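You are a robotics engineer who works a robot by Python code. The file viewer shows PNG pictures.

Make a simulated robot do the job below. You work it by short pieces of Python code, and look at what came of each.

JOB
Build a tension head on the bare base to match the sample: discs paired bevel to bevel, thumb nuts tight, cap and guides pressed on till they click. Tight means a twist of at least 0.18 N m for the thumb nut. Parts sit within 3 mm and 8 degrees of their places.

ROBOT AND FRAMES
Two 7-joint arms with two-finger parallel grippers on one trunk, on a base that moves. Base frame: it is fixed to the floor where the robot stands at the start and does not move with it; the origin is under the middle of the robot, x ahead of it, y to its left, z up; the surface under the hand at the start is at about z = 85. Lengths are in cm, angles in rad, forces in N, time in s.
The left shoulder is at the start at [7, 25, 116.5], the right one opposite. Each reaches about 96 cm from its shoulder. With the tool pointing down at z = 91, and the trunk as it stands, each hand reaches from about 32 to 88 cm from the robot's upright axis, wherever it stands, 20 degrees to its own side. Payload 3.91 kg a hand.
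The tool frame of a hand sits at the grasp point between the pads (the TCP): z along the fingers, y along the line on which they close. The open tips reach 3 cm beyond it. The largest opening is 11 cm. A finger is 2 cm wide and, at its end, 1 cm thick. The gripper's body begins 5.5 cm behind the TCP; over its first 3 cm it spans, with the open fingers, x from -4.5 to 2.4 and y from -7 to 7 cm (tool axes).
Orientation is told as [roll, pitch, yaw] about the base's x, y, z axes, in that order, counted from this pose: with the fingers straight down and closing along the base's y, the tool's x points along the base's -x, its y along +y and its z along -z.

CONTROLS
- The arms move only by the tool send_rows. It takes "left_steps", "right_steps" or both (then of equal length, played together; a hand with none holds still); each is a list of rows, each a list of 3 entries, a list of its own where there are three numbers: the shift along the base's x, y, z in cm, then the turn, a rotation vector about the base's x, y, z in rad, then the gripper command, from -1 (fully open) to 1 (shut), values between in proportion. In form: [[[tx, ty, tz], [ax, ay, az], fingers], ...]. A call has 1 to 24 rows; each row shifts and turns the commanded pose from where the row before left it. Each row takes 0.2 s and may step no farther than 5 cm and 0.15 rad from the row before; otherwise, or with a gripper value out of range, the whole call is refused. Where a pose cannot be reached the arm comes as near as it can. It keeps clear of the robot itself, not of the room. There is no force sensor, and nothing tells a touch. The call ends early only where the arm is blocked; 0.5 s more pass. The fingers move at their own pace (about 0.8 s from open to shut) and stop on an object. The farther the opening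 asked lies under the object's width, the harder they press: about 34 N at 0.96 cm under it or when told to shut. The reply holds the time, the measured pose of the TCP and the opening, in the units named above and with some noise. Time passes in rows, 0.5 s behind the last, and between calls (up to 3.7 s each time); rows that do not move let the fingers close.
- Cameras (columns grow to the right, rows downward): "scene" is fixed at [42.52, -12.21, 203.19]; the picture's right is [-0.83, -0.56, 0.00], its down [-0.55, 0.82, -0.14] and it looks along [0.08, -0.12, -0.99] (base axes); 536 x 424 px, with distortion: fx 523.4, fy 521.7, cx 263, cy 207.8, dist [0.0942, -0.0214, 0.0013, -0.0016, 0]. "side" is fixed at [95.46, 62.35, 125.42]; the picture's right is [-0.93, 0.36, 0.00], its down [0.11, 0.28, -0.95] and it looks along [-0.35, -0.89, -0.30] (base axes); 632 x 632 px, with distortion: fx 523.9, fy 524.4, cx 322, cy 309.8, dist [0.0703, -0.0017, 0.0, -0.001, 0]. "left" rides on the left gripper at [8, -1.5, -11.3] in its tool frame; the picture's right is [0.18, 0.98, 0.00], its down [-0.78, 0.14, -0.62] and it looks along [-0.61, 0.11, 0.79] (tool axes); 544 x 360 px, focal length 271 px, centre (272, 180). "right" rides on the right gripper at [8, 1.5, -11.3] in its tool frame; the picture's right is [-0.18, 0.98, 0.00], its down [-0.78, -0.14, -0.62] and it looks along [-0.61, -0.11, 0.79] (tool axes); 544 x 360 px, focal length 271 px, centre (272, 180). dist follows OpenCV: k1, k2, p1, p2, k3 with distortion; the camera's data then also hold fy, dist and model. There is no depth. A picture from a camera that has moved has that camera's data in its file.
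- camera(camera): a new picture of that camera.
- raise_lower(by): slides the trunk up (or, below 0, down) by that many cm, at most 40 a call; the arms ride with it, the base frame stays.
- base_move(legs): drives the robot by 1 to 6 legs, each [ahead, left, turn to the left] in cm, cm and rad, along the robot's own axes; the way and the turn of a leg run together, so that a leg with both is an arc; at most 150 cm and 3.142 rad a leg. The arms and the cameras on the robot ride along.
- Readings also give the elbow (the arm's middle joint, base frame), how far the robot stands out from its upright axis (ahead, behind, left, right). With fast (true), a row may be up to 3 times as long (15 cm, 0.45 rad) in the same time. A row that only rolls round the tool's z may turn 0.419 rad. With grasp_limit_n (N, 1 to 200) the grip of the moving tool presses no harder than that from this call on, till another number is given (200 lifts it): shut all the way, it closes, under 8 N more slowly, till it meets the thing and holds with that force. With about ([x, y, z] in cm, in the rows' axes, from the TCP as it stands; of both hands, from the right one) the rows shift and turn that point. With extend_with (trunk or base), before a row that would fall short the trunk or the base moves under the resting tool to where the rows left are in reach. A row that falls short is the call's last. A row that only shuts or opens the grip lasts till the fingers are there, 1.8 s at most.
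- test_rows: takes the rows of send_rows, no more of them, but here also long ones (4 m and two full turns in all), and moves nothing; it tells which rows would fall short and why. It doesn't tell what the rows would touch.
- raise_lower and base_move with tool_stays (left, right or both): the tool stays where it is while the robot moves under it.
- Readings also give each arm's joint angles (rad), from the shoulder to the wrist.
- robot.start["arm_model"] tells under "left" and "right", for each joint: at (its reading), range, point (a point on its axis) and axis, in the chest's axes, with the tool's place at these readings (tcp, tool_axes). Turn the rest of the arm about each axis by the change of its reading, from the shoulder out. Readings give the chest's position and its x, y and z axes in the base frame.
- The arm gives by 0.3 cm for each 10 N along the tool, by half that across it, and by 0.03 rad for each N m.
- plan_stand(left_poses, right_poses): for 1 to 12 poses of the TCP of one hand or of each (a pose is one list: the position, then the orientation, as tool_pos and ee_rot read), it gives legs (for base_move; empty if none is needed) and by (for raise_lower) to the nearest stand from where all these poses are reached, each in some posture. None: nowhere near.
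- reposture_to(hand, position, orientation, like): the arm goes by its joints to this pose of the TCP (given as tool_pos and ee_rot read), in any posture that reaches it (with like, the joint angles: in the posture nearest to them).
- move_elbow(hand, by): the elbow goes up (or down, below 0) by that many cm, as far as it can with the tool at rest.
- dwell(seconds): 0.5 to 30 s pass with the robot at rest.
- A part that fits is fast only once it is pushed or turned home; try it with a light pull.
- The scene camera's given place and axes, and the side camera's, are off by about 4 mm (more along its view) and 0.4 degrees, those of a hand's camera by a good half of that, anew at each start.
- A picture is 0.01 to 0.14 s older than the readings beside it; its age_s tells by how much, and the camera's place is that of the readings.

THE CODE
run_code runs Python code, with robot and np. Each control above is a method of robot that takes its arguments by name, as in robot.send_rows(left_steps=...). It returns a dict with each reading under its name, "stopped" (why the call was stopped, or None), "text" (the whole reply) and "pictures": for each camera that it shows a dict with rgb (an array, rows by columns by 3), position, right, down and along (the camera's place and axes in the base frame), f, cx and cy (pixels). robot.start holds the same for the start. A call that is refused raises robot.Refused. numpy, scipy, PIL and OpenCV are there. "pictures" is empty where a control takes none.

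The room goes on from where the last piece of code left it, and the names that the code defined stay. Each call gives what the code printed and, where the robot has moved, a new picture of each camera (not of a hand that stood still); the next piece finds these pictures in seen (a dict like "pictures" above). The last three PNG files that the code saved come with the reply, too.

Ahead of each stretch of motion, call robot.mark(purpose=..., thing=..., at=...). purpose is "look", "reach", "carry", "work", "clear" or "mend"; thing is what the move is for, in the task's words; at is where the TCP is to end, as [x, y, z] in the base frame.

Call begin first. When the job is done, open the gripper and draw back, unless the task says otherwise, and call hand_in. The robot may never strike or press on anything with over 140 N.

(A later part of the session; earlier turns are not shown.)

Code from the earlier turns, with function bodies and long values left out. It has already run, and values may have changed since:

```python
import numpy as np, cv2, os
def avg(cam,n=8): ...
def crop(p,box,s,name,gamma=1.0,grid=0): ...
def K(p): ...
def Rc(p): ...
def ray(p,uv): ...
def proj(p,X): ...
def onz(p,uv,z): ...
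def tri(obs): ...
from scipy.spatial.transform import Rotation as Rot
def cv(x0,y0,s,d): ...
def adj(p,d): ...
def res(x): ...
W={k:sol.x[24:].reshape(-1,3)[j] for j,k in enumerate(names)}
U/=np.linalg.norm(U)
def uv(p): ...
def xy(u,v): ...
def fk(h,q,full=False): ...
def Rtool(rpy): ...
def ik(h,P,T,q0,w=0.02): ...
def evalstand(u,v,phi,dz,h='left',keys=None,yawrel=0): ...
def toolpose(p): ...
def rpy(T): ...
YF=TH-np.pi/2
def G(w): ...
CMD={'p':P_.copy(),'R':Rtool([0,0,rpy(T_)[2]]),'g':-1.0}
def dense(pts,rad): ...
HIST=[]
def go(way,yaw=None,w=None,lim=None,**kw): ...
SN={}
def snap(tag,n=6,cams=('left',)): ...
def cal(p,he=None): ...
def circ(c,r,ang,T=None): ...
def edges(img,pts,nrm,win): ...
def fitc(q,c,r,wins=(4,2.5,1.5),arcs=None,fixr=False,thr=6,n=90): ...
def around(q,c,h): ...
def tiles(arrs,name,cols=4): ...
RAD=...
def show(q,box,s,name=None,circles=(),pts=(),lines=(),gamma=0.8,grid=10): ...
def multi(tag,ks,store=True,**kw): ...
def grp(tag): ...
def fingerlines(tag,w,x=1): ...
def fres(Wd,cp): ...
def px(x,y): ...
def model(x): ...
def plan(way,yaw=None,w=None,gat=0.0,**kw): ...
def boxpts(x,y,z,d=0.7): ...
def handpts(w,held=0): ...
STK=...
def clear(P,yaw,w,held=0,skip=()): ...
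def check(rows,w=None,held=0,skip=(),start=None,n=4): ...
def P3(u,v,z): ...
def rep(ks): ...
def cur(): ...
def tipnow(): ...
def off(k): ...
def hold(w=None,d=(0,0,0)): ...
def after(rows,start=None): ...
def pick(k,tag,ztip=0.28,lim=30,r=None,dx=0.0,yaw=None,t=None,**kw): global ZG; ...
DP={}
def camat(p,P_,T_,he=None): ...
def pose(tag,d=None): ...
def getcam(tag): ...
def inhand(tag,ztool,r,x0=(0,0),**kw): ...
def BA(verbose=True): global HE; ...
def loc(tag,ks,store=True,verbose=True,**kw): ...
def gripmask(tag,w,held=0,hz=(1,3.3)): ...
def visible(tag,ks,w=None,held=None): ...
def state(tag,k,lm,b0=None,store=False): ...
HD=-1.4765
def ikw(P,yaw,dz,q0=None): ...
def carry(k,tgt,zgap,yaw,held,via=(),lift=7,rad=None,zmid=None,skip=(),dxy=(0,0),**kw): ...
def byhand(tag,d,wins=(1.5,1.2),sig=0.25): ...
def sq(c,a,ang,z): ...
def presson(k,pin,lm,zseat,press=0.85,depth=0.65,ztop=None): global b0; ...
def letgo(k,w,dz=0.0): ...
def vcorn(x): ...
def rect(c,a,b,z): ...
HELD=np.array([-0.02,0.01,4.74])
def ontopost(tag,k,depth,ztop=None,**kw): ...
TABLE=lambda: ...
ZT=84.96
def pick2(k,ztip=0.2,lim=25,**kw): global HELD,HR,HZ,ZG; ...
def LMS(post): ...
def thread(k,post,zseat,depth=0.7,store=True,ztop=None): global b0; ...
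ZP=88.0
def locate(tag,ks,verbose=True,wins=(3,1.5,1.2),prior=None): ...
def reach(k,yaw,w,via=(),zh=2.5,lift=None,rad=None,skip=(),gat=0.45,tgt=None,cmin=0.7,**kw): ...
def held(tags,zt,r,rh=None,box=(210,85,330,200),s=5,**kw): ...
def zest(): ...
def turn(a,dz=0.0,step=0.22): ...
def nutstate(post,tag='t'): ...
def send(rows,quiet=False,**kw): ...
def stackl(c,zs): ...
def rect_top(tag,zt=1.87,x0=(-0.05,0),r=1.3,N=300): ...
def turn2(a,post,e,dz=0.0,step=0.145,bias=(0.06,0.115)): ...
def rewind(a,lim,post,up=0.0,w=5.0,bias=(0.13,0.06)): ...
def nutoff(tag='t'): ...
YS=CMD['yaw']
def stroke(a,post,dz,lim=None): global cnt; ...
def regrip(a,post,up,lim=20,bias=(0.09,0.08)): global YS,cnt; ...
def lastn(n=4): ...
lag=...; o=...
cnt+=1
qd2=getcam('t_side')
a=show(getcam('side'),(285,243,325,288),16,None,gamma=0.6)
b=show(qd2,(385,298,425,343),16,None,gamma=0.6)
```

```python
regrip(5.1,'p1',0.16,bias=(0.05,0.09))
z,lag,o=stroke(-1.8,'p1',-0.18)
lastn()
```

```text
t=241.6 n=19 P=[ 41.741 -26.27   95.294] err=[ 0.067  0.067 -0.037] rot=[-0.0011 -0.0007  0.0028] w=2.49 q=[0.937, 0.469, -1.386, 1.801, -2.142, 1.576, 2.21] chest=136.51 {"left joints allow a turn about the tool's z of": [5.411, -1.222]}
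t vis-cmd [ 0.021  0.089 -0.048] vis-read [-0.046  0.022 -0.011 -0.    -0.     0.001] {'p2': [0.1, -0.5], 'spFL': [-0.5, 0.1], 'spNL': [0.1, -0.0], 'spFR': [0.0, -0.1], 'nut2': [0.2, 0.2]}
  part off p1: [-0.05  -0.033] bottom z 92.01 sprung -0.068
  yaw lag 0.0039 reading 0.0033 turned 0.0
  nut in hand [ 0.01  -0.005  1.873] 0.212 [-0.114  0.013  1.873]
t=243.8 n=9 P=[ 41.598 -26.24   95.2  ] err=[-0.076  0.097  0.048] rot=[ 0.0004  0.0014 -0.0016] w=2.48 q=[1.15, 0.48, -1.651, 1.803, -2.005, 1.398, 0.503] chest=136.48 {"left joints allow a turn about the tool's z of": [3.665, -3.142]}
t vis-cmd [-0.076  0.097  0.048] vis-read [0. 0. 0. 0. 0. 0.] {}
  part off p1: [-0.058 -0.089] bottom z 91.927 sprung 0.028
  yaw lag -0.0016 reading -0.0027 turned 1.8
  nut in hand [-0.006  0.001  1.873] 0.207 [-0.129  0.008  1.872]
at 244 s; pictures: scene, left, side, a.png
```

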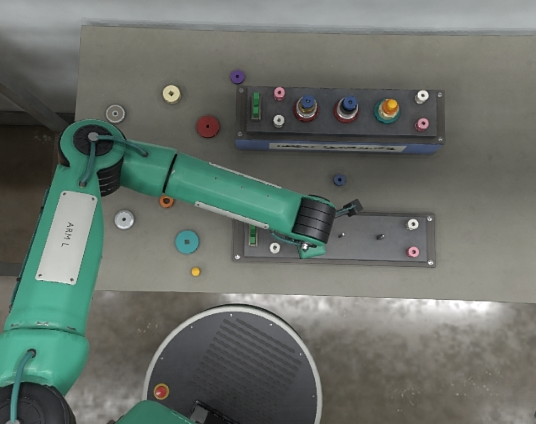

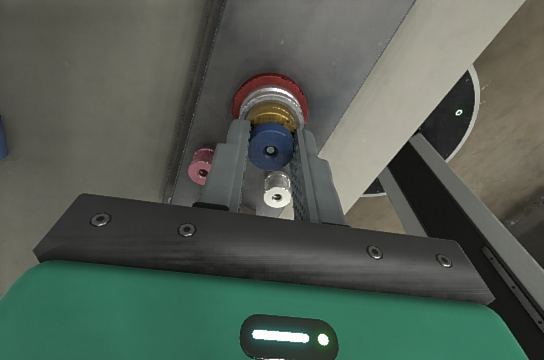

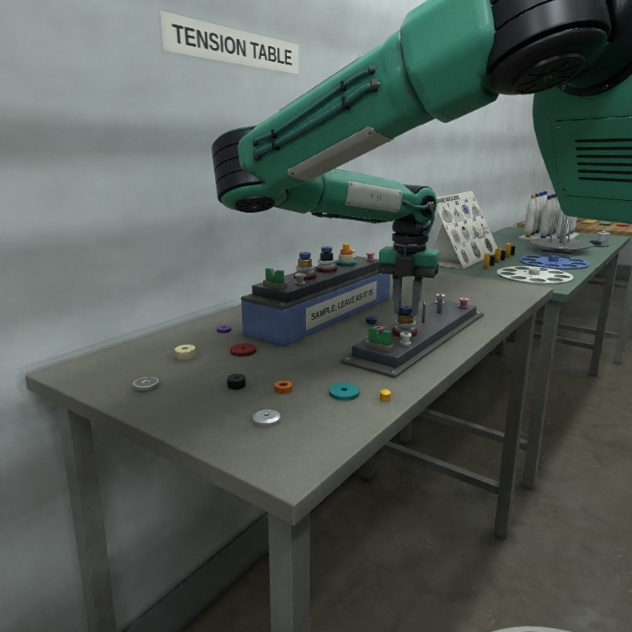

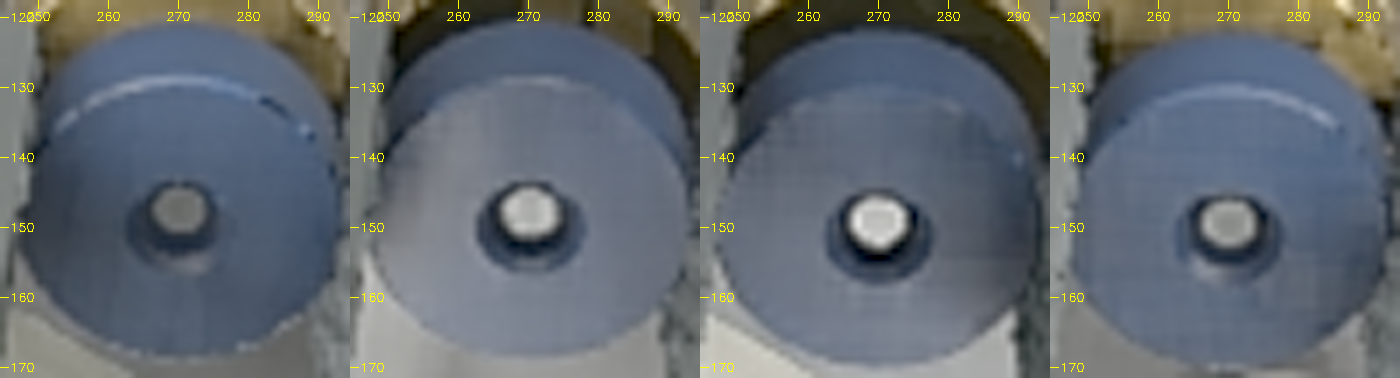

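```python
Rb=Rot.from_euler('z',HD).as_matrix()
wrap=lambda a:(a+np.pi)%(2*np.pi)-np.pi
for i,h in enumerate(HIST):
    if i<4 or i>len(HIST)-26:
        p,T=fk('left',np.array(h[6]));e=rpy(Rb@T);m=rpy(h[3])
        print(i,'cmdyaw',round(h[1],2),'meas-cmd',round(wrap(m[2]-h[1]),4),round(wrap(h[5][2]-h[1]),4),'fk-cmd',round(wrap(e[2]-h[1]),4),'meas-fk',wrap(m-e).round(4),'w',h[7])
def tipdepth(tag):
    g=inhand(tag,1.87,1.3,(-0.08,0.01),wins=(2.5,1.5,1.2),arcs=[(20,160)],fixr=True)
    t=inhand(tag,1.87,0.205,g['t'][:2]+[0.15,0],wins=(2,1.2),arcs=[(340,200)],fixr=True);return round(float((t['t'][0]-g['t'][0])/0.6),3),g['t'][:2].round(3)
for i in range(1,cnt+1): print(i,tipdepth('n%d'%i))
```

```text
0 cmdyaw -1.01 meas-cmd 0.0015 -0.0007 fk-cmd -0.0003 meas-fk [0.0045 0.0077 0.0018] w 4.5
1 cmdyaw -1.01 meas-cmd -0.0036 -0.0047 fk-cmd -0.0016 meas-fk [ 0.0062  0.     -0.002 ] w 3.81
2 cmdyaw -1.01 meas-cmd 0.0015 0.0003 fk-cmd 0.0004 meas-fk [0.0042 0.0056 0.0011] w 5.98
3 cmdyaw -1.01 meas-cmd 0.0039 0.0023 fk-cmd 0.0029 meas-fk [0.0018 0.0054 0.001 ] w 5.98
72 cmdyaw -1.01 meas-cmd 0.0017 -0.0007 fk-cmd 0.0011 meas-fk [0.0046 0.0065 0.0006] w 3.11
73 cmdyaw -1.01 meas-cmd 0.0001 -0.0007 fk-cmd 0.0014 meas-fk [ 0.005   0.006  -0.0013] w 3.11
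74 cmdyaw -1.01 meas-cmd 0.0014 0.0023 fk-cmd 0.0026 meas-fk [ 0.0047  0.0079 -0.0013] w 4.6
75 cmdyaw 0.56 meas-cmd 0.0021 0.0035 fk-cmd 0.0042 meas-fk [ 0.0049 -0.0015 -0.0021] w 5.02
76 cmdyaw 0.56 meas-cmd 0.0028 0.0005 fk-cmd 0.0005 meas-fk [ 0.0031 -0.0044  0.0023] w 2.48
77 cmdyaw 2.69 meas-cmd 0.0012 0.0023 fk-cmd 0.0009 meas-fk [-0.005  -0.0007  0.0003] w 2.48
78 cmdyaw 2.69 meas-cmd -0.0014 -0.0027 fk-cmd -0.002 meas-fk [-0.0073 -0.0017  0.0007] w 2.48
79 cmdyaw 2.69 meas-cmd 0.0009 -0.0027 fk-cmd -0.0014 meas-fk [-0.0032 -0.0026  0.0023] w 2.48
80 cmdyaw 2.69 meas-cmd -0.001 -0.0017 fk-cmd -0.0011 meas-fk [-0.0073  0.0013  0.0001] w 2.48
81 cmdyaw 0.09 meas-cmd 0.0034 0.0023 fk-cmd 0.005 meas-fk [ 0.0042 -0.001  -0.0017] w 2.48
82 cmdyaw -2.46 meas-cmd 0.0065 0.0053 fk-cmd 0.0086 meas-fk [-0.0044  0.0044 -0.0022] w 2.48
83 cmdyaw 2.64 meas-cmd 0.0056 0.0023 fk-cmd 0.0036 meas-fk [-0.0067 -0.0016  0.0021] w 2.49
84 cmdyaw 0.04 meas-cmd -0.0056 -0.0037 fk-cmd -0.0051 meas-fk [ 0.0063  0.0006 -0.0005] w 2.48
85 cmdyaw -1.21 meas-cmd 0.0031 0.0023 fk-cmd 0.002 meas-fk [0.0012 0.005  0.0011] w 2.47
86 cmdyaw -2.51 meas-cmd -0.0037 -0.0047 fk-cmd -0.0043 meas-fk [-0.0041  0.0033  0.0006] w 2.47
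87 cmdyaw 2.59 meas-cmd -0.0006 -0.0007 fk-cmd 0.0002 meas-fk [-0.0098 -0.0014 -0.0008] w 2.47
88 cmdyaw 0.99 meas-cmd 0.0026 0.0003 fk-cmd 0.0027 meas-fk [ 0.0039 -0.0061 -0.0001] w 2.47
89 cmdyaw -0.71 meas-cmd 0.0012 -0.0017 fk-cmd 0.0009 meas-fk [0.0023 0.0049 0.0003] w 2.47
90 cmdyaw -2.51 meas-cmd 0.0008 -0.0027 fk-cmd -0.0003 meas-fk [-0.008   0.0066  0.0011] w 2.47
91 cmdyaw 2.59 meas-cmd -0.0008 -0.0027 fk-cmd 0.001 meas-fk [-0.0075 -0.0021 -0.0019] w 2.47
92 cmdyaw 0.04 meas-cmd 0.0107 0.0083 fk-cmd 0.0088 meas-fk [0.0065 0.0018 0.002 ] w 2.47
93 cmdyaw -0.56 meas-cmd 0.0066 0.0043 fk-cmd 0.0065 meas-fk [0.0055 0.0049 0.0002] w 2.47
94 cmdyaw -2.51 meas-cmd 0.0061 0.0043 fk-cmd 0.0056 meas-fk [-0.0068  0.0055  0.0005] w 2.47
95 cmdyaw 2.59 meas-cmd 0.0028 0.0033 fk-cmd 0.0055 meas-fk [-0.0068 -0.0002 -0.0026] w 2.49
96 cmdyaw 0.79 meas-cmd -0.0016 -0.0027 fk-cmd -0.0019 meas-fk [ 0.0036 -0.0033  0.0002] w 2.48
1 (0.489, array([ 0.018, -0.025]))
2 (0.435, array([ 0.011, -0.004]))
3 (0.453, array([-0.147,  0.002]))
4 (0.44, array([-0.159,  0.001]))
5 (0.337, array([-0.157,  0.01 ]))
6 (0.374, array([-0.18 ,  0.009]))
7 (0.38, array([-0.049,  0.026]))
8 (0.351, array([-0.068,  0.016]))
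9 (0.312, array([-0.068,  0.026]))
10 (0.307, array([-0.098,  0.01 ]))
11 (0.274, array([-0.002,  0.012]))
12 (0.276, array([-0.025,  0.014]))
13 (0.197, array([0.007, 0.02 ]))
14 (0.209, array([-0.03,  0.01]))
15 (0.19, array([-0.113,  0.012]))
16 (0.201, array([-0.126,  0.007]))
at 244 s; pictures: none, as the robot has not moved
```

```python
HELD[:2]=[-0.12,0.01]
z,lag,o=stroke(-1.65,'p1',-0.1);print(tipdepth('n%d'%cnt))
if lag<0.011: z,lag,o=stroke(-1.65,'p1',0);print(tipdepth('n%d'%cnt))
lastn()
```

```text
t=246.7 n=13 P=[ 41.733 -26.259  95.239] err=[0.155 0.019 0.188] rot=[ 0.0019 -0.0021 -0.0007] w=2.48 q=[1.304, 0.452, -1.845, 1.798, -1.911, 1.257, -1.087] chest=136.59 {"left joints allow a turn about the tool's z of": [1.92, -4.712]}
t vis-cmd [0.136 0.031 0.194] vis-read [-0.019  0.012  0.006  0.     0.001  0.003] {'p2': [-0.0, 0.0], 'spNL': [-0.0, 0.1], 'orange': [0.1, -0.3]}
  part off p1: [0.024 0.116] bottom z 91.973 sprung 0.174
  yaw lag 0.0021 reading -0.0017 turned 3.45
  nut in hand [-0.147 -0.084  1.872] 0.337 [-0.093  0.012  1.873]
(0.122, array([-0.092,  0.012]))
t=249.7 n=13 P=[ 41.689 -26.345  95.251] err=[-0.066 -0.062  0.2  ] rot=[-0.0029 -0.0019  0.0025] w=2.47 q=[1.435, 0.414, -2.007, 1.799, -1.827, 1.124, -2.695] chest=136.55 {"left joints allow a turn about the tool's z of": [0.349, -6.283]}
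t vis-cmd [-0.033  0.046  0.18 ] vis-read [ 0.033  0.108 -0.02   0.    -0.     0.   ] {'spFL': [-0.0, -0.1]}
  part off p1: [-0.122  0.   ] bottom z 91.959 sprung 0.16
  yaw lag 0.0026 reading 0.0013 turned 5.1
  nut in hand [-0.137  0.023  1.873] 0.431 [-0.116  0.004  1.873]
(0.135, array([-0.115,  0.004]))
at 250 s; pictures: scene, left, side, a.png
```

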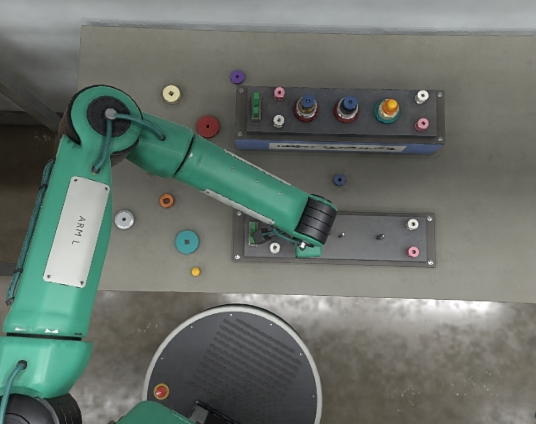

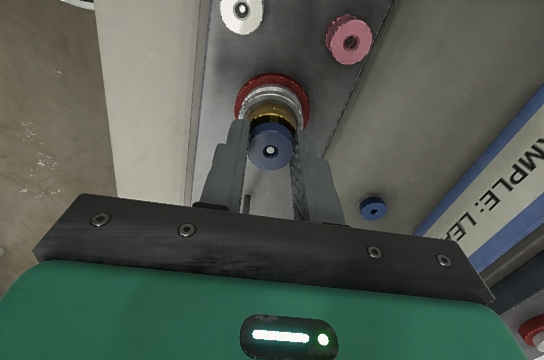

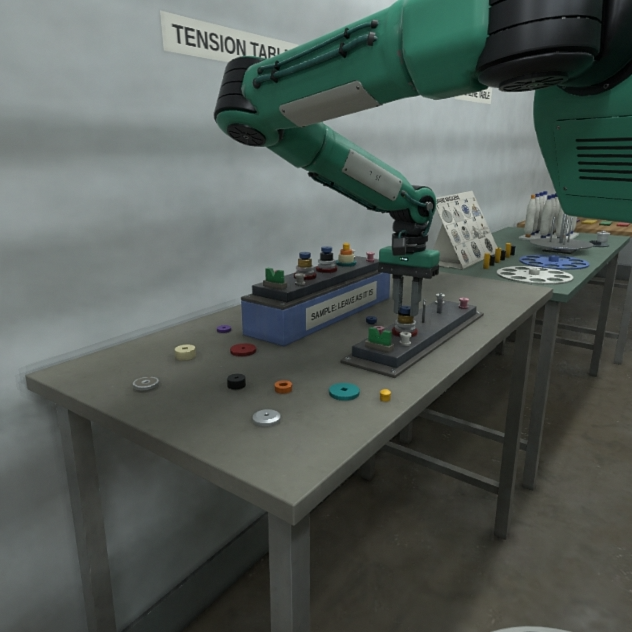

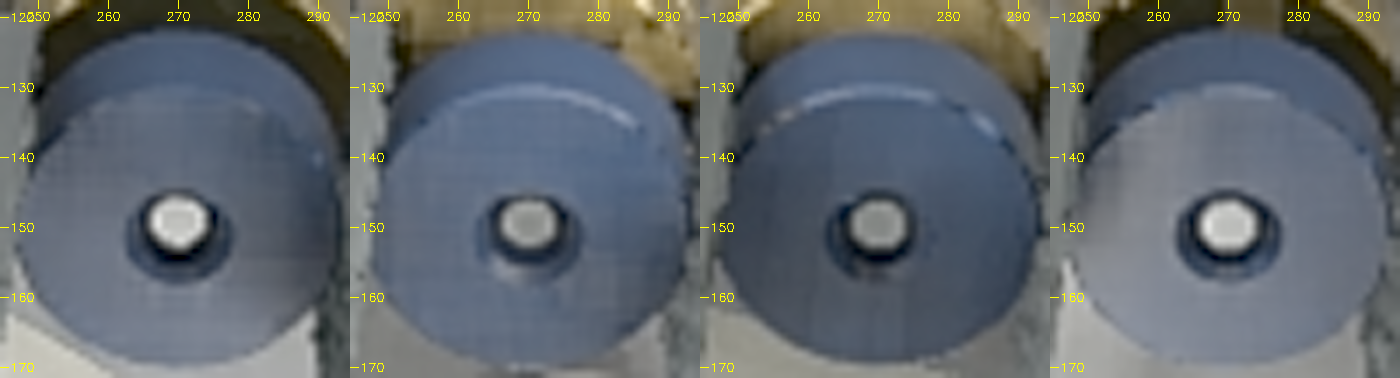

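```python
snap('t',20,('side',));qd2=getcam('t_side')
a=show(qd2,(285,243,325,288),16,None,gamma=0.6);b=show(qd2,(385,298,425,343),16,None,gamma=0.6);tiles([a,b],'b.png')
im=qd2['rgb']
print('sample');print(np.c_[np.arange(249,270),im[249:270,302:305].mean(1).round(0)].astype(int))
print('mine');print(np.c_[np.arange(302,326),im[302:326,403:405].mean(1).round(0)].astype(int))
def fr(c,r,z):
    d=(qd2['position']-c)[:2];d/=np.linalg.norm(d);return proj(qd2,np.r_[c[:2]+d*r,z])[1],proj(qd2,np.r_[c[:2]-d*r,z])[1]
for nm,r_,z in[('nut top',1.3,93.6),('head bottom',1.3,92.55),('brass top',1.6,92.2),('brass bottom',1.6,90.6)]: print(nm,np.round(fr(W['Sn1'],r_,z+8.04),2),np.round(fr(W['p1'],r_,z),2))
```

```text
sample
[[249 130 138 138]
 [250 131 140 140]
 [251 123 133 139]
 [252  85  96 110]
 [253  72  85 104]
 [254  48  61  82]
 [255  27  40  60]
 [256  28  39  58]
 [257  31  39  54]
 [258  20  24  29]
 [259  36  33  23]
 [260  88  79  56]
 [261  77  64  34]
 [262  76  63  31]
 [263  75  62  30]
 [264  75  63  32]
 [265  73  62  33]
 [266  59  51  28]
 [267  67  62  49]
 [268  79  78  72]
 [269  67  67  66]]
mine
[[302  81  82  76]
 [303  80  82  77]
 [304  78  82  78]
 [305  72  77  81]
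 [306  53  61  72]
 [307  48  58  74]
 [308  44  55  72]
 [309  25  36  53]
 [310  21  32  49]
 [311  22  32  49]
 [312  24  33  48]
 [313  21  28  39]
 [314   3   6   8]
 [315  19  16   7]
 [316  56  50  30]
 [317  58  49  25]
 [318  60  51  23]
 [319  71  61  33]
 [320  66  56  29]
 [321  54  46  22]
 [322  44  39  20]
 [323  51  50  38]
 [324  86  89  83]
 [325  69  73  71]]
nut top [253.52 251.23] [308.59 304.84]
head bottom [258.14 255.76] [313.56 309.71]
brass top [259.95 256.99] [315.67 310.89]
brass bottom [266.93 263.81] [323.19 318.22]
at 250 s; pictures: b.png
```

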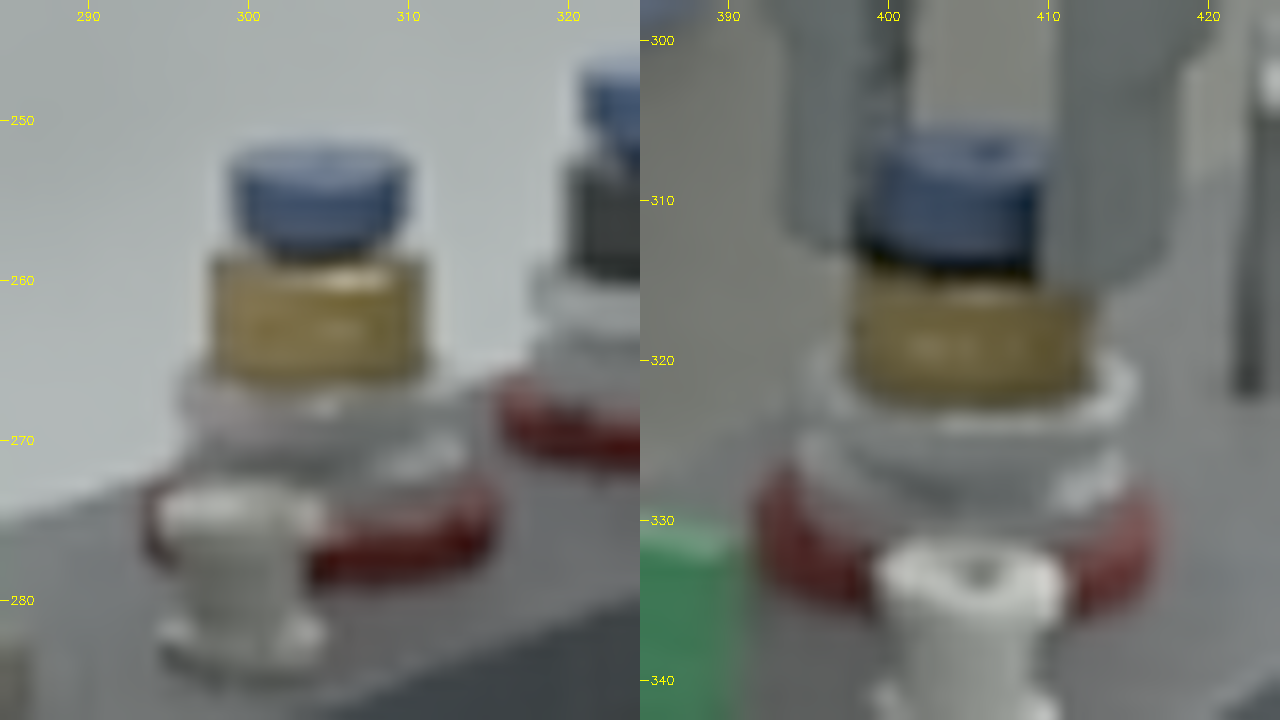

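```python
def nutoff(tag='t'):
    g=inhand(tag,1.87,1.3,(-0.06,0.01),wins=(2.5,1.5,1.2),arcs=[(20,160)],fixr=True);print('  nut in hand',g['t'].round(3),'tip depth',tipdepth(tag)[0]);return g['t'][:2]+[-0.015,0]
regrip(5.1,'p1',0.17,bias=(0.06,0.09))
z,lag,o=stroke(-2.55,'p1',-0.2)
if lag<0.011 and np.linalg.norm(o-HELD[:2])<0.06: z,lag,o=stroke(-2.55,'p1',0)
lastn()
```

```text
t=254.8 n=19 P=[ 41.512 -26.337  95.238] err=[-0.152 -0.001  0.017] rot=[0.0004 0.0003 0.0064] w=2.49 q=[0.951, 0.471, -1.403, 1.803, -2.133, 1.566, 2.218] chest=136.42 {"left joints allow a turn about the tool's z of": [5.411, -1.222]}
t vis-cmd [0.028 0.092 0.027] vis-read [ 0.18   0.092  0.01  -0.    -0.001 -0.001] {'spNL': [-0.1, -0.0], 'spFR': [-0.1, -0.0], 'nut2': [0.1, 0.0]}
  part off p1: [-0.088 -0.119] bottom z 91.976 sprung 0.007
  yaw lag 0.0053 reading 0.0043 turned 0.0
  nut in hand [-0.078  0.02   1.87 ] tip depth 0.109
t=259.1 n=19 P=[ 41.511 -26.237  95.242] err=[-0.06  0.15  0.22] rot=[ 0.0005 -0.0001  0.0037] w=2.5 q=[1.241, 0.464, -1.761, 1.798, -1.948, 1.323, -0.208] chest=136.34 {"left joints allow a turn about the tool's z of": [2.793, -3.84]}
t vis-cmd [-0.004  0.147  0.246] vis-read [ 0.057 -0.003  0.026  0.    -0.    -0.   ] {'spFL': [-0.1, 0.1], 'nut2': [0.0, -0.0]}
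  part off p1: [-0.035 -0.063] bottom z 91.995 sprung 0.226
  yaw lag 0.0034 reading 0.0013 turned 2.55
  nut in hand [-0.236  0.004  1.87 ] tip depth 0.146
at 259 s; pictures: scene, left, side, a.png
```

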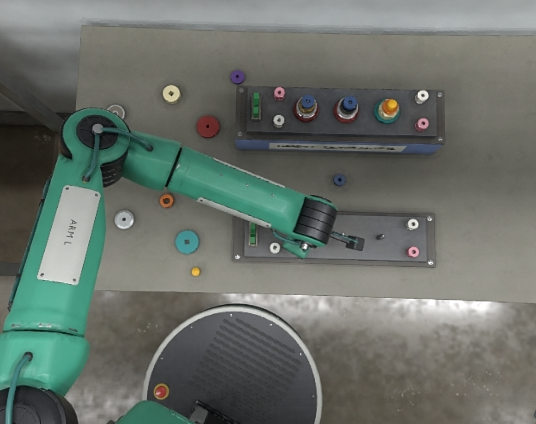

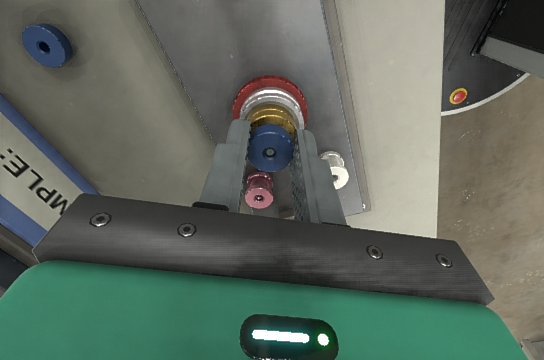

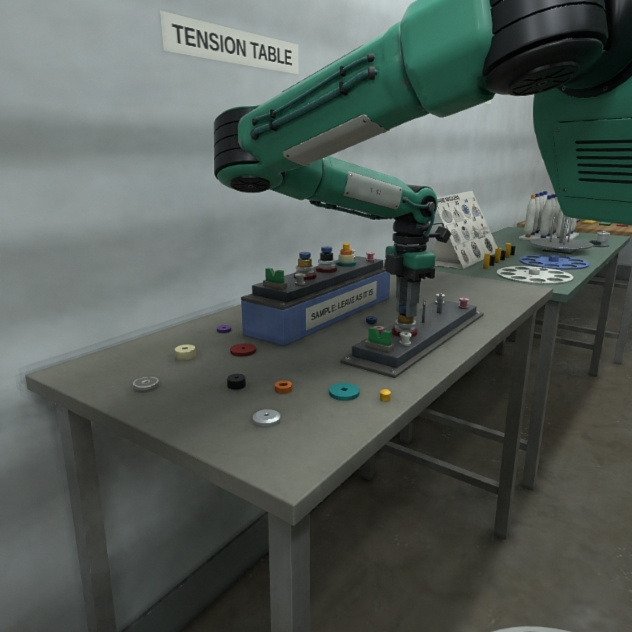

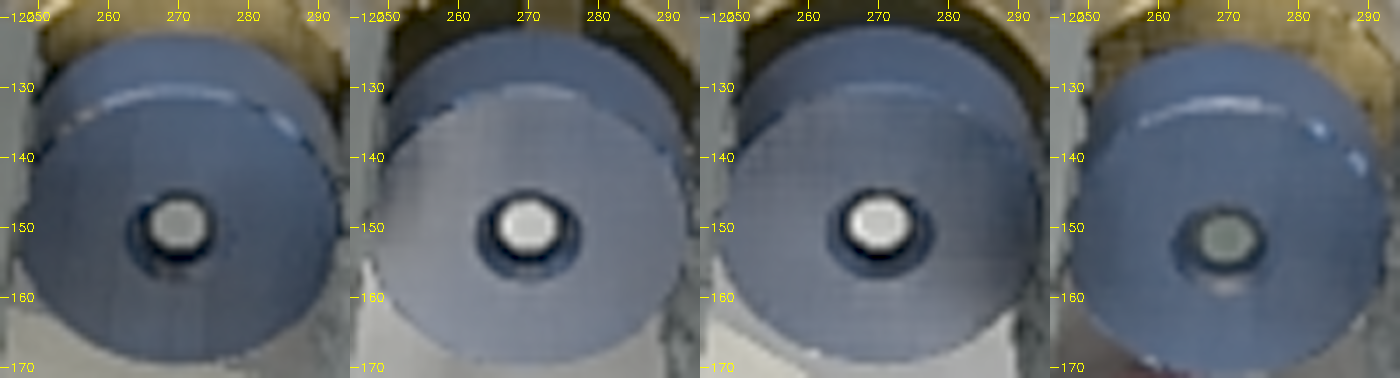

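```python
HELD[:2]=[-0.2,0.005]
rows=[[[0,0,0.25],[0,0,0],1.0],[[0,0,0.22],[0,0,0],1.0]]+turn(-0.55,0,0.14)
send(rows);nutstate('p1');cnt+=1;SN['n%d'%cnt]=SN['t'];DP['n%d'%cnt]=DP['t'];nutoff();lastn()
```

```text
t=260.8 n=7 P=[ 41.587 -26.186  95.332] err=[ 0.016  0.2   -0.16 ] rot=[0.0063 0.0023 0.0086] w=2.49 q=[1.288, 0.457, -1.813, 1.799, -1.911, 1.285, -0.74] chest=136.44 {"left joints allow a turn about the tool's z of": [2.269, -4.363]}
t vis-cmd [ 0.066  0.166 -0.121] vis-read [ 0.05  -0.034  0.039  0.001 -0.     0.   ] {'p2': [-0.0, 0.0], 'spNL': [-0.1, -0.0], 'nut2': [0.1, -0.1], 'cap': [0.1, 0.1]}
  part off p1: [0.061 0.083] bottom z 92.098 sprung -0.141
  yaw lag 0.0091 reading 0.0093 turned 3.1
  nut in hand [-0.059 -0.001  1.87 ] tip depth 0.06
at 261 s; pictures: scene, left, side, a.png
```

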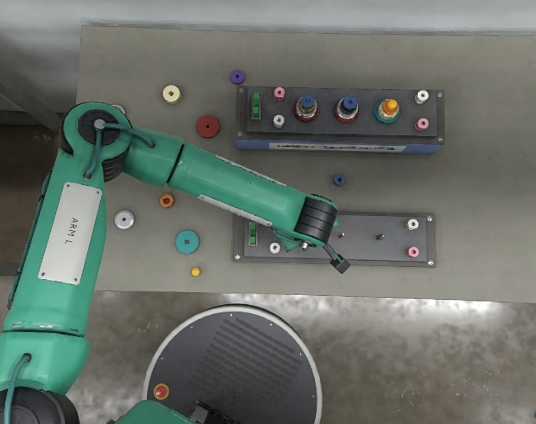

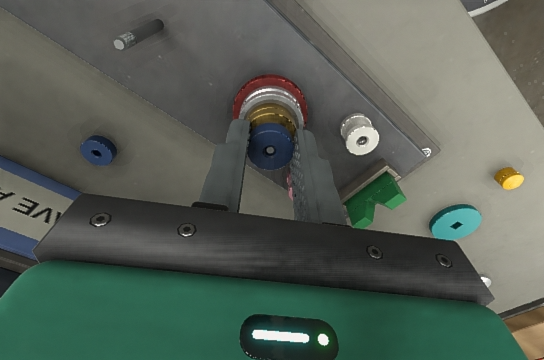

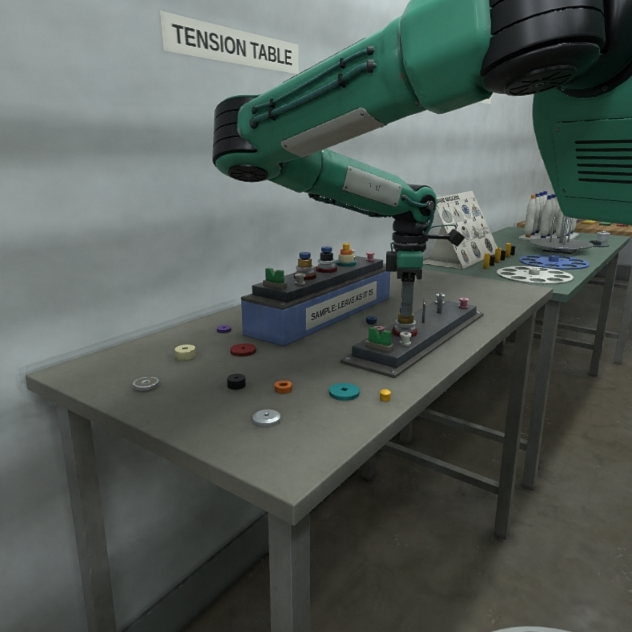

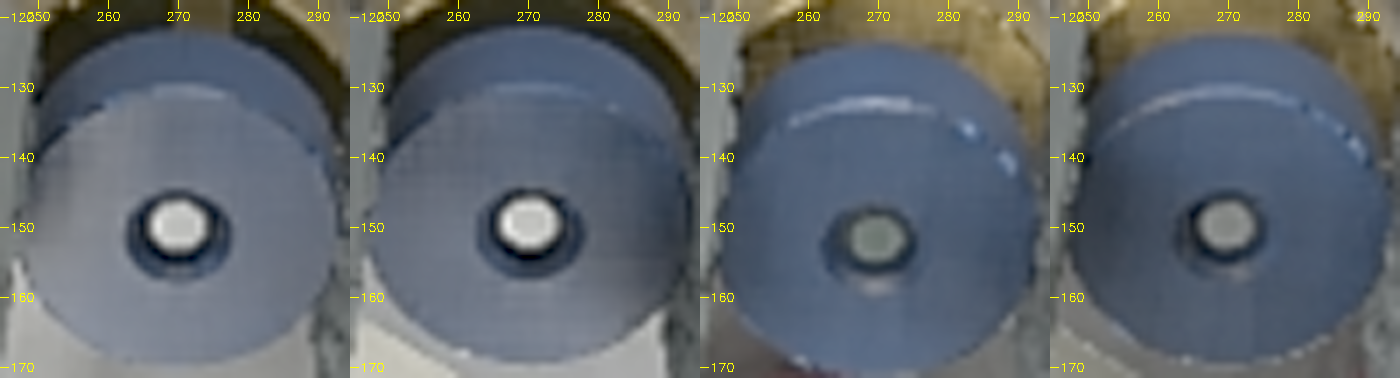

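```python
STK['p1']=(2.6,90.7);STK['p1t']=(1.6,93.6);W['nutA']=np.r_[W['p1'][:2],93.5];RAD['nutA']=1.29
BASELM=['p2','p3','spFL','spNL','spFR','spNR']
BIAS=np.array([0.06,0.13,0.02])
letgo('nut1',4.4,-0.12)
tg=W['red2']+np.r_[1.5*U,0]
reach('red2',YF,9.8,lift=4.5,via=[P3(44,55,99)],skip=['p1','p1t','plate'],tgt=tg,gat=0.4)
rows,e=plan([CMD['p']+[0,0,-2.6]]);check(rows,skip=['red2'])
```

```text
t=261.5 n=2 P=[ 41.581 -26.285  95.392] err=[0.01  0.102 0.021] rot=[-0.0004  0.0059 -0.0007] w=4.4 q=[1.288, 0.461, -1.812, 1.801, -1.913, 1.278, -0.75] chest=136.44 {"left joints allow a turn about the tool's z of": [2.269, -4.363]}
clearance [('plinth', 1.1), ('red2', 2.2), ('pinNL', 3.4), ('splate', 3.7)]
14 every row is in reach
t=265.4 n=14 P=[ 74.834 -34.963  90.721] err=[0.099 0.075 0.001] rot=[ 0.0011  0.0039 -0.0001] w=9.79 q=[1.297, 0.871, -1.859, 1.398, -1.674, 1.052, -2.093] chest=136.15 {"left joints allow a turn about the tool's z of": [0.873, -5.061]}
clearance [('plinth', 1.2), ('splate', 3.6), ('cream', 4.0), ('sstack', 4.6)]
at 265 s; pictures: scene, left, side
```

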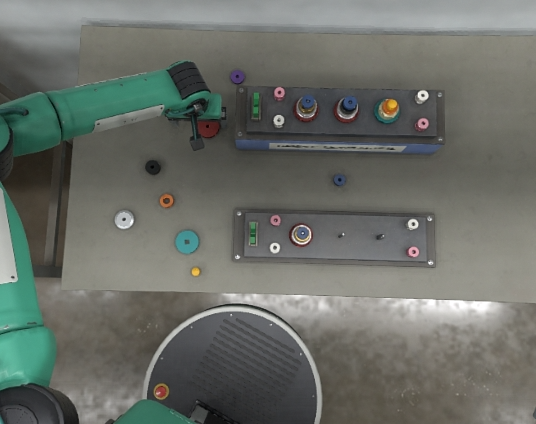

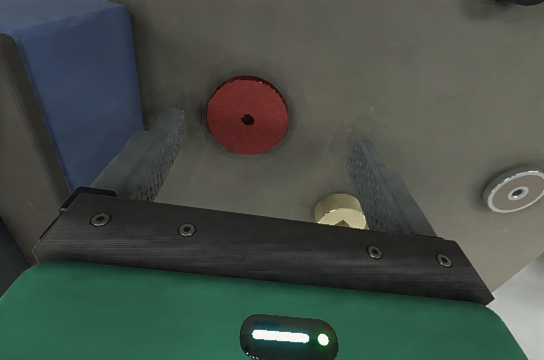

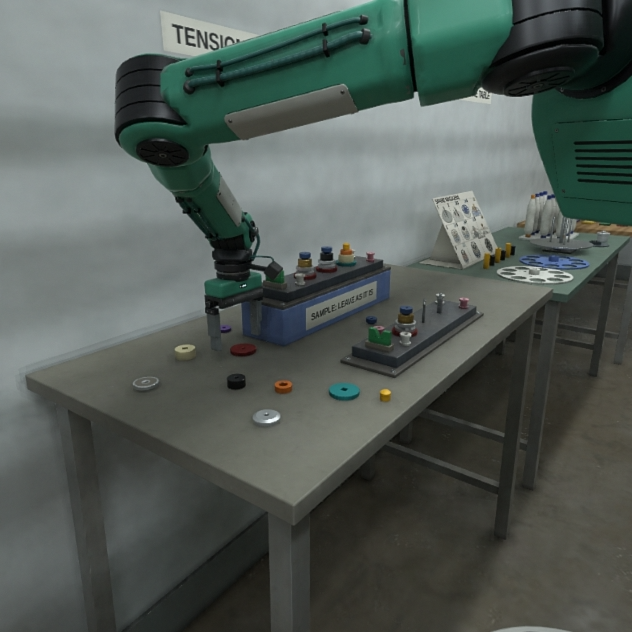

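```python
HR=0;P_,T_,q=loc('red2_h',visible('red2_h',TABLE(),9.8,0),store=False)
for px_ in[(129,10),(143,128)]: print('foot',uv(onz(q,px_,ZT)))
for px_ in[(19,36),(66,195)]: print('top',uv(onz(q,px_,93.0)),uv(onz(q,px_,93.6)))
print('hand',uv(P_))
show(q,(0,0,300,280),4,'a.png',lines=[[P3(36.2,64.4,ZT),P3(36.2,76.8,ZT)],[P3(36.2,64.4,93.6),P3(36.2,76.8,93.6)],[P3(36.2,64.4,ZT),P3(36.2,64.4,93.6)]],gamma=0.6)
```

```text
red2_h vis-cmd [ 0.082  0.097 -0.034] vis-read [-0.017  0.022 -0.034  0.    -0.    -0.002] {'red2': [0.1, -0.2], 'discD1': [-0.1, 0.2]}
foot [36.12453223 64.74676468]
foot [36.08992885 71.711742  ]
top [36.3132203  64.53541071] [36.7877849  64.34402199]
top [35.93143858 70.77109772] [36.43225378 70.15095493]
hand [44.51780963 69.54519078]
at 265 s; pictures: a.png
```

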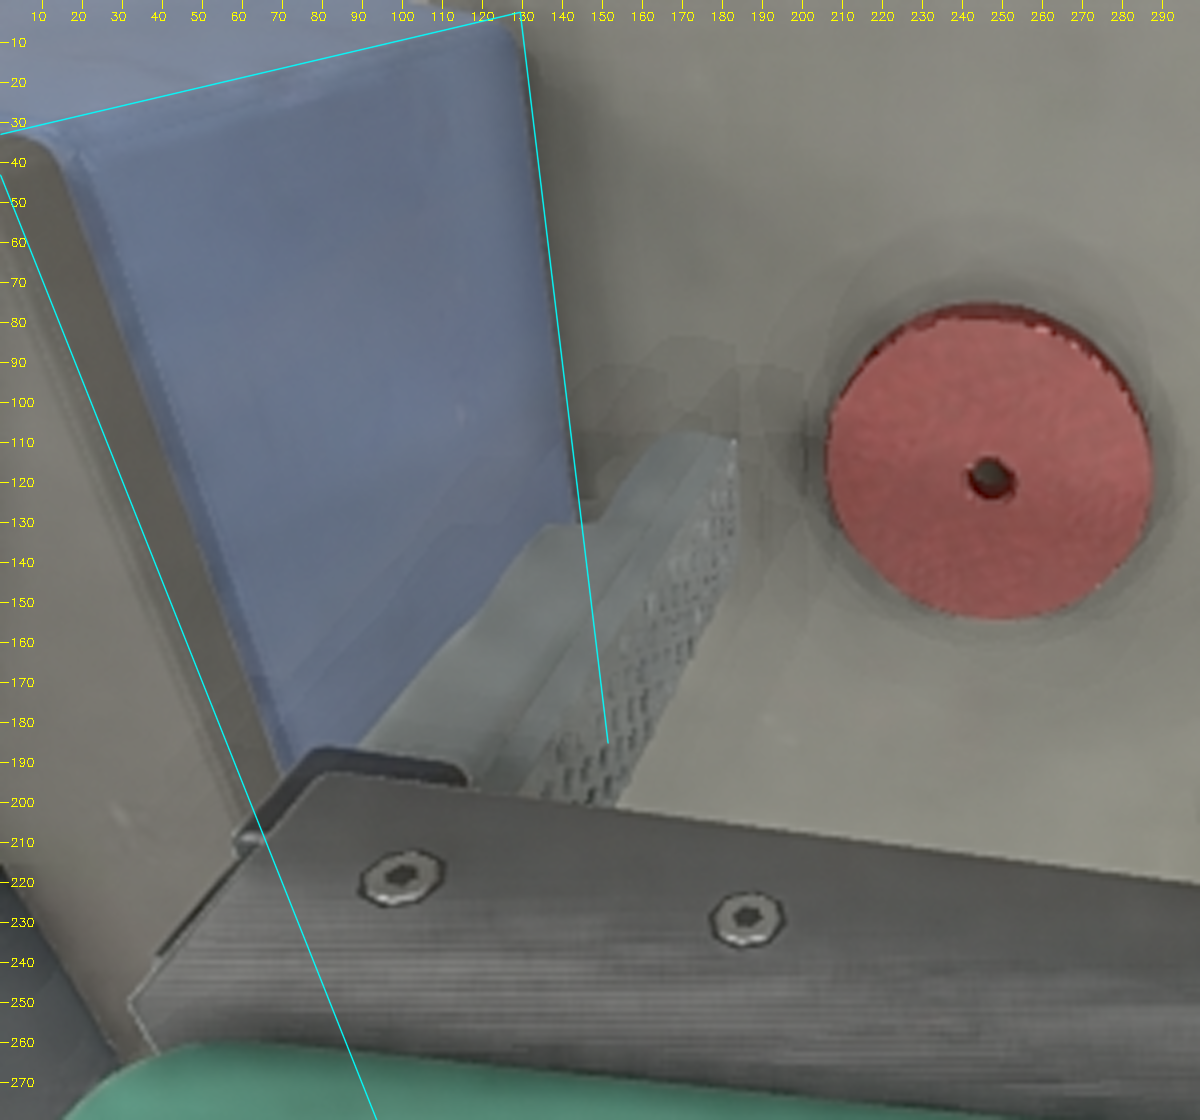

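```python
w=pick2('red2',dy=-1.5)
if 4.8<w<5.3 and carry('red2','p2',1.6,YF,2.6,lift=7.5,via=[P3(43,54,100)],zmid=100.3,rad=[5,9,3]):
    o=held(['red2_g','red2_c'],HELD[2]-0.8,2.6,0.36)
```

```text
red2_h vis-cmd [ 0.082  0.097 -0.034] vis-read [-0.017  0.022 -0.034  0.    -0.    -0.002] {'red2': [0.1, -0.2], 'discD1': [-0.1, 0.2]}
red2 in tool [-0.004 -1.51   4.949] r 2.566 z 90.709 90.732
t=268.7 n=7 P=[ 74.809 -34.904  88.048] err=[ 0.081  0.143 -0.123] rot=[ 0.0048  0.0062 -0.0028] w=5.04 q=[1.253, 0.841, -1.861, 1.346, -1.679, 1.019, -2.107] chest=136.15 {"left joints allow a turn about the tool's z of": [0.873, -5.061]}
ZG 88.13907601385708 w 5.04
clearance [('plinth', 1.2), ('p2', 2.6), ('p1t', 3.4), ('splate', 3.6)]
16 every row is in reach
t=272.9 n=16 P=[ 34.381 -30.846  98.036] err=[-0.097  0.109 -0.075] rot=[ 0.003  -0.0002 -0.0027] w=5.04 q=[1.358, 0.26, -1.805, 1.609, -1.798, 1.299, -1.269] chest=136.35 {"left joints allow a turn about the tool's z of": [1.745, -4.887]}
red2_g [(array([-0.023,  0.008,  2.379]), 2.603, 0.2), (array([0.003, 0.   , 2.379]), 0.353, 0.08)]
red2_c [(array([-0.02 ,  0.005,  2.379]), 2.603, 0.17), (array([0.002, 0.003, 2.379]), 0.354, 0.09)]
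at 273 s; pictures: scene, left, side, a.png
```

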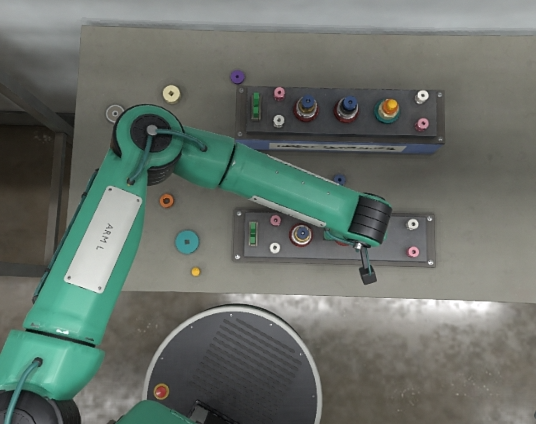

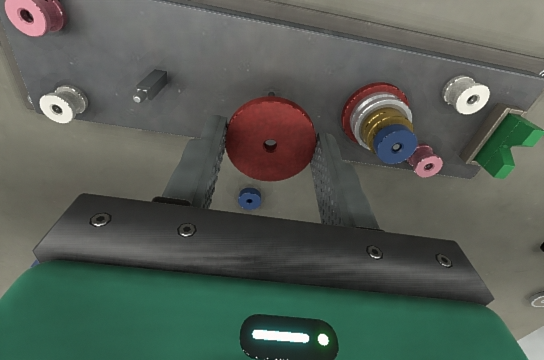

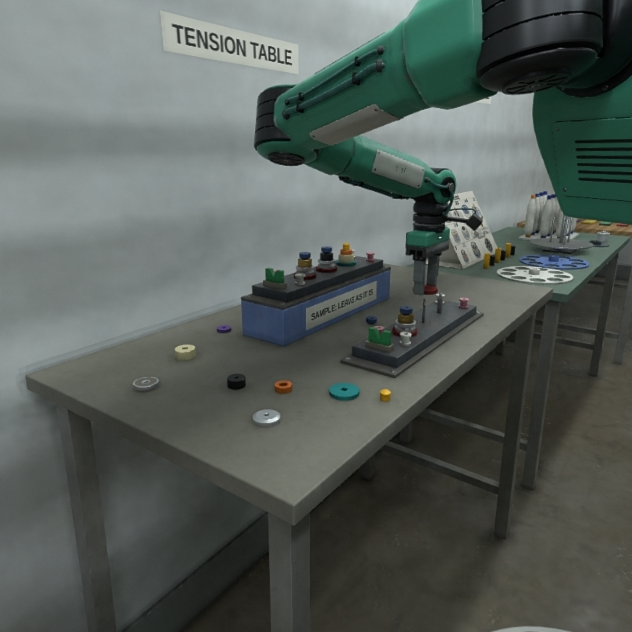

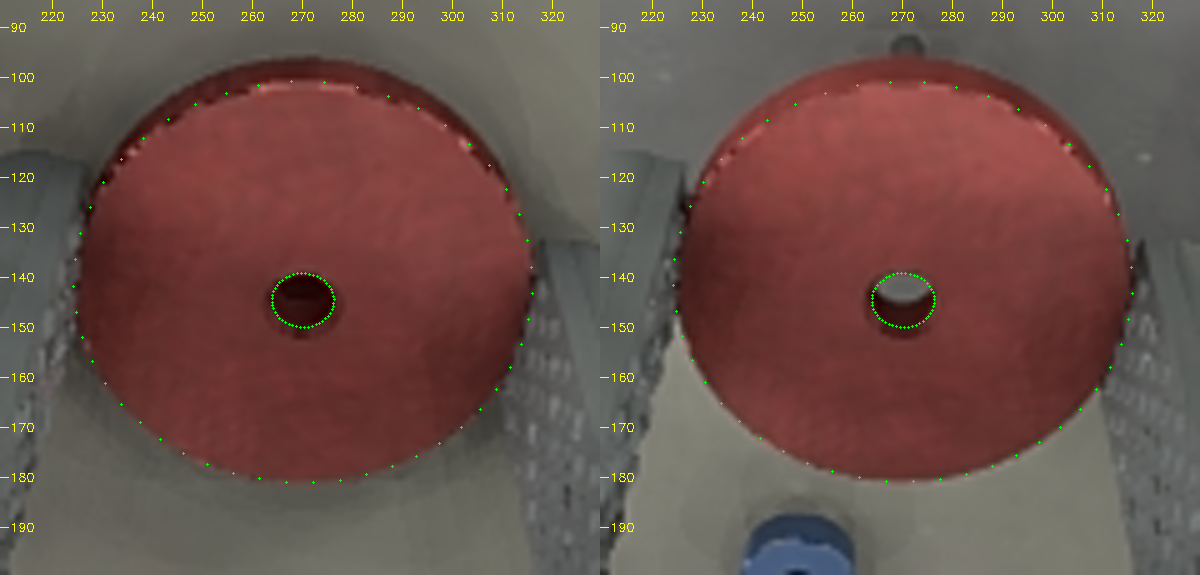

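```python
import inspect
HELD[:2]=[-0.02,0.005]
ok=thread('red2','p2',ZP)
print(ok)
```

```text
red2_c vis-cmd [ 0.007  0.12  -0.038] vis-read [ 0.104  0.011  0.037  0.    -0.     0.   ] {'p3': [-0.1, 0.5], 'spFL': [-0.0, 0.0], 'spNL': [0.0, -0.1], 'spFR': [0.3, 0.1], 'spNR': [0.0, -0.7]}
shift [ 0.034 -0.   ] -1.54
t=275.0 n=8 P=[ 34.536 -30.717  95.823] err=[ 0.029  0.219 -0.046] rot=[0.0053 0.0006 0.0003] w=5.04 q=[1.326, 0.253, -1.82, 1.581, -1.822, 1.271, -1.276] chest=136.35 {"left joints allow a turn about the tool's z of": [1.745, -4.887]}
t vis-cmd [0.049 0.089 0.02 ] vis-read [ 0.02  -0.13   0.066 -0.     0.    -0.001] {'p3': [0.0, 0.1], 'spFL': [0.0, 0.0], 'spNL': [-0.0, 0.0], 'spFR': [-0.0, -0.1]}
  part off p2: [0.025 0.046] bottom z 92.71 sprung 0.058
t=276.9 n=8 P=[ 34.425 -30.705  91.263] err=[-0.059  0.218  0.145] rot=[ 0.0005 -0.0003 -0.0016] w=5.04 q=[1.262, 0.23, -1.855, 1.51, -1.873, 1.211, -1.295] chest=136.35 {"left joints allow a turn about the tool's z of": [1.745, -4.887]}
t vis-cmd [-0.059  0.218  0.145] vis-read [0. 0. 0. 0. 0. 0.] {}
  part off p2: [-0.025 -0.14 ] bottom z 88.084 sprung 0.182
True
at 277 s; pictures: scene, left, side
```

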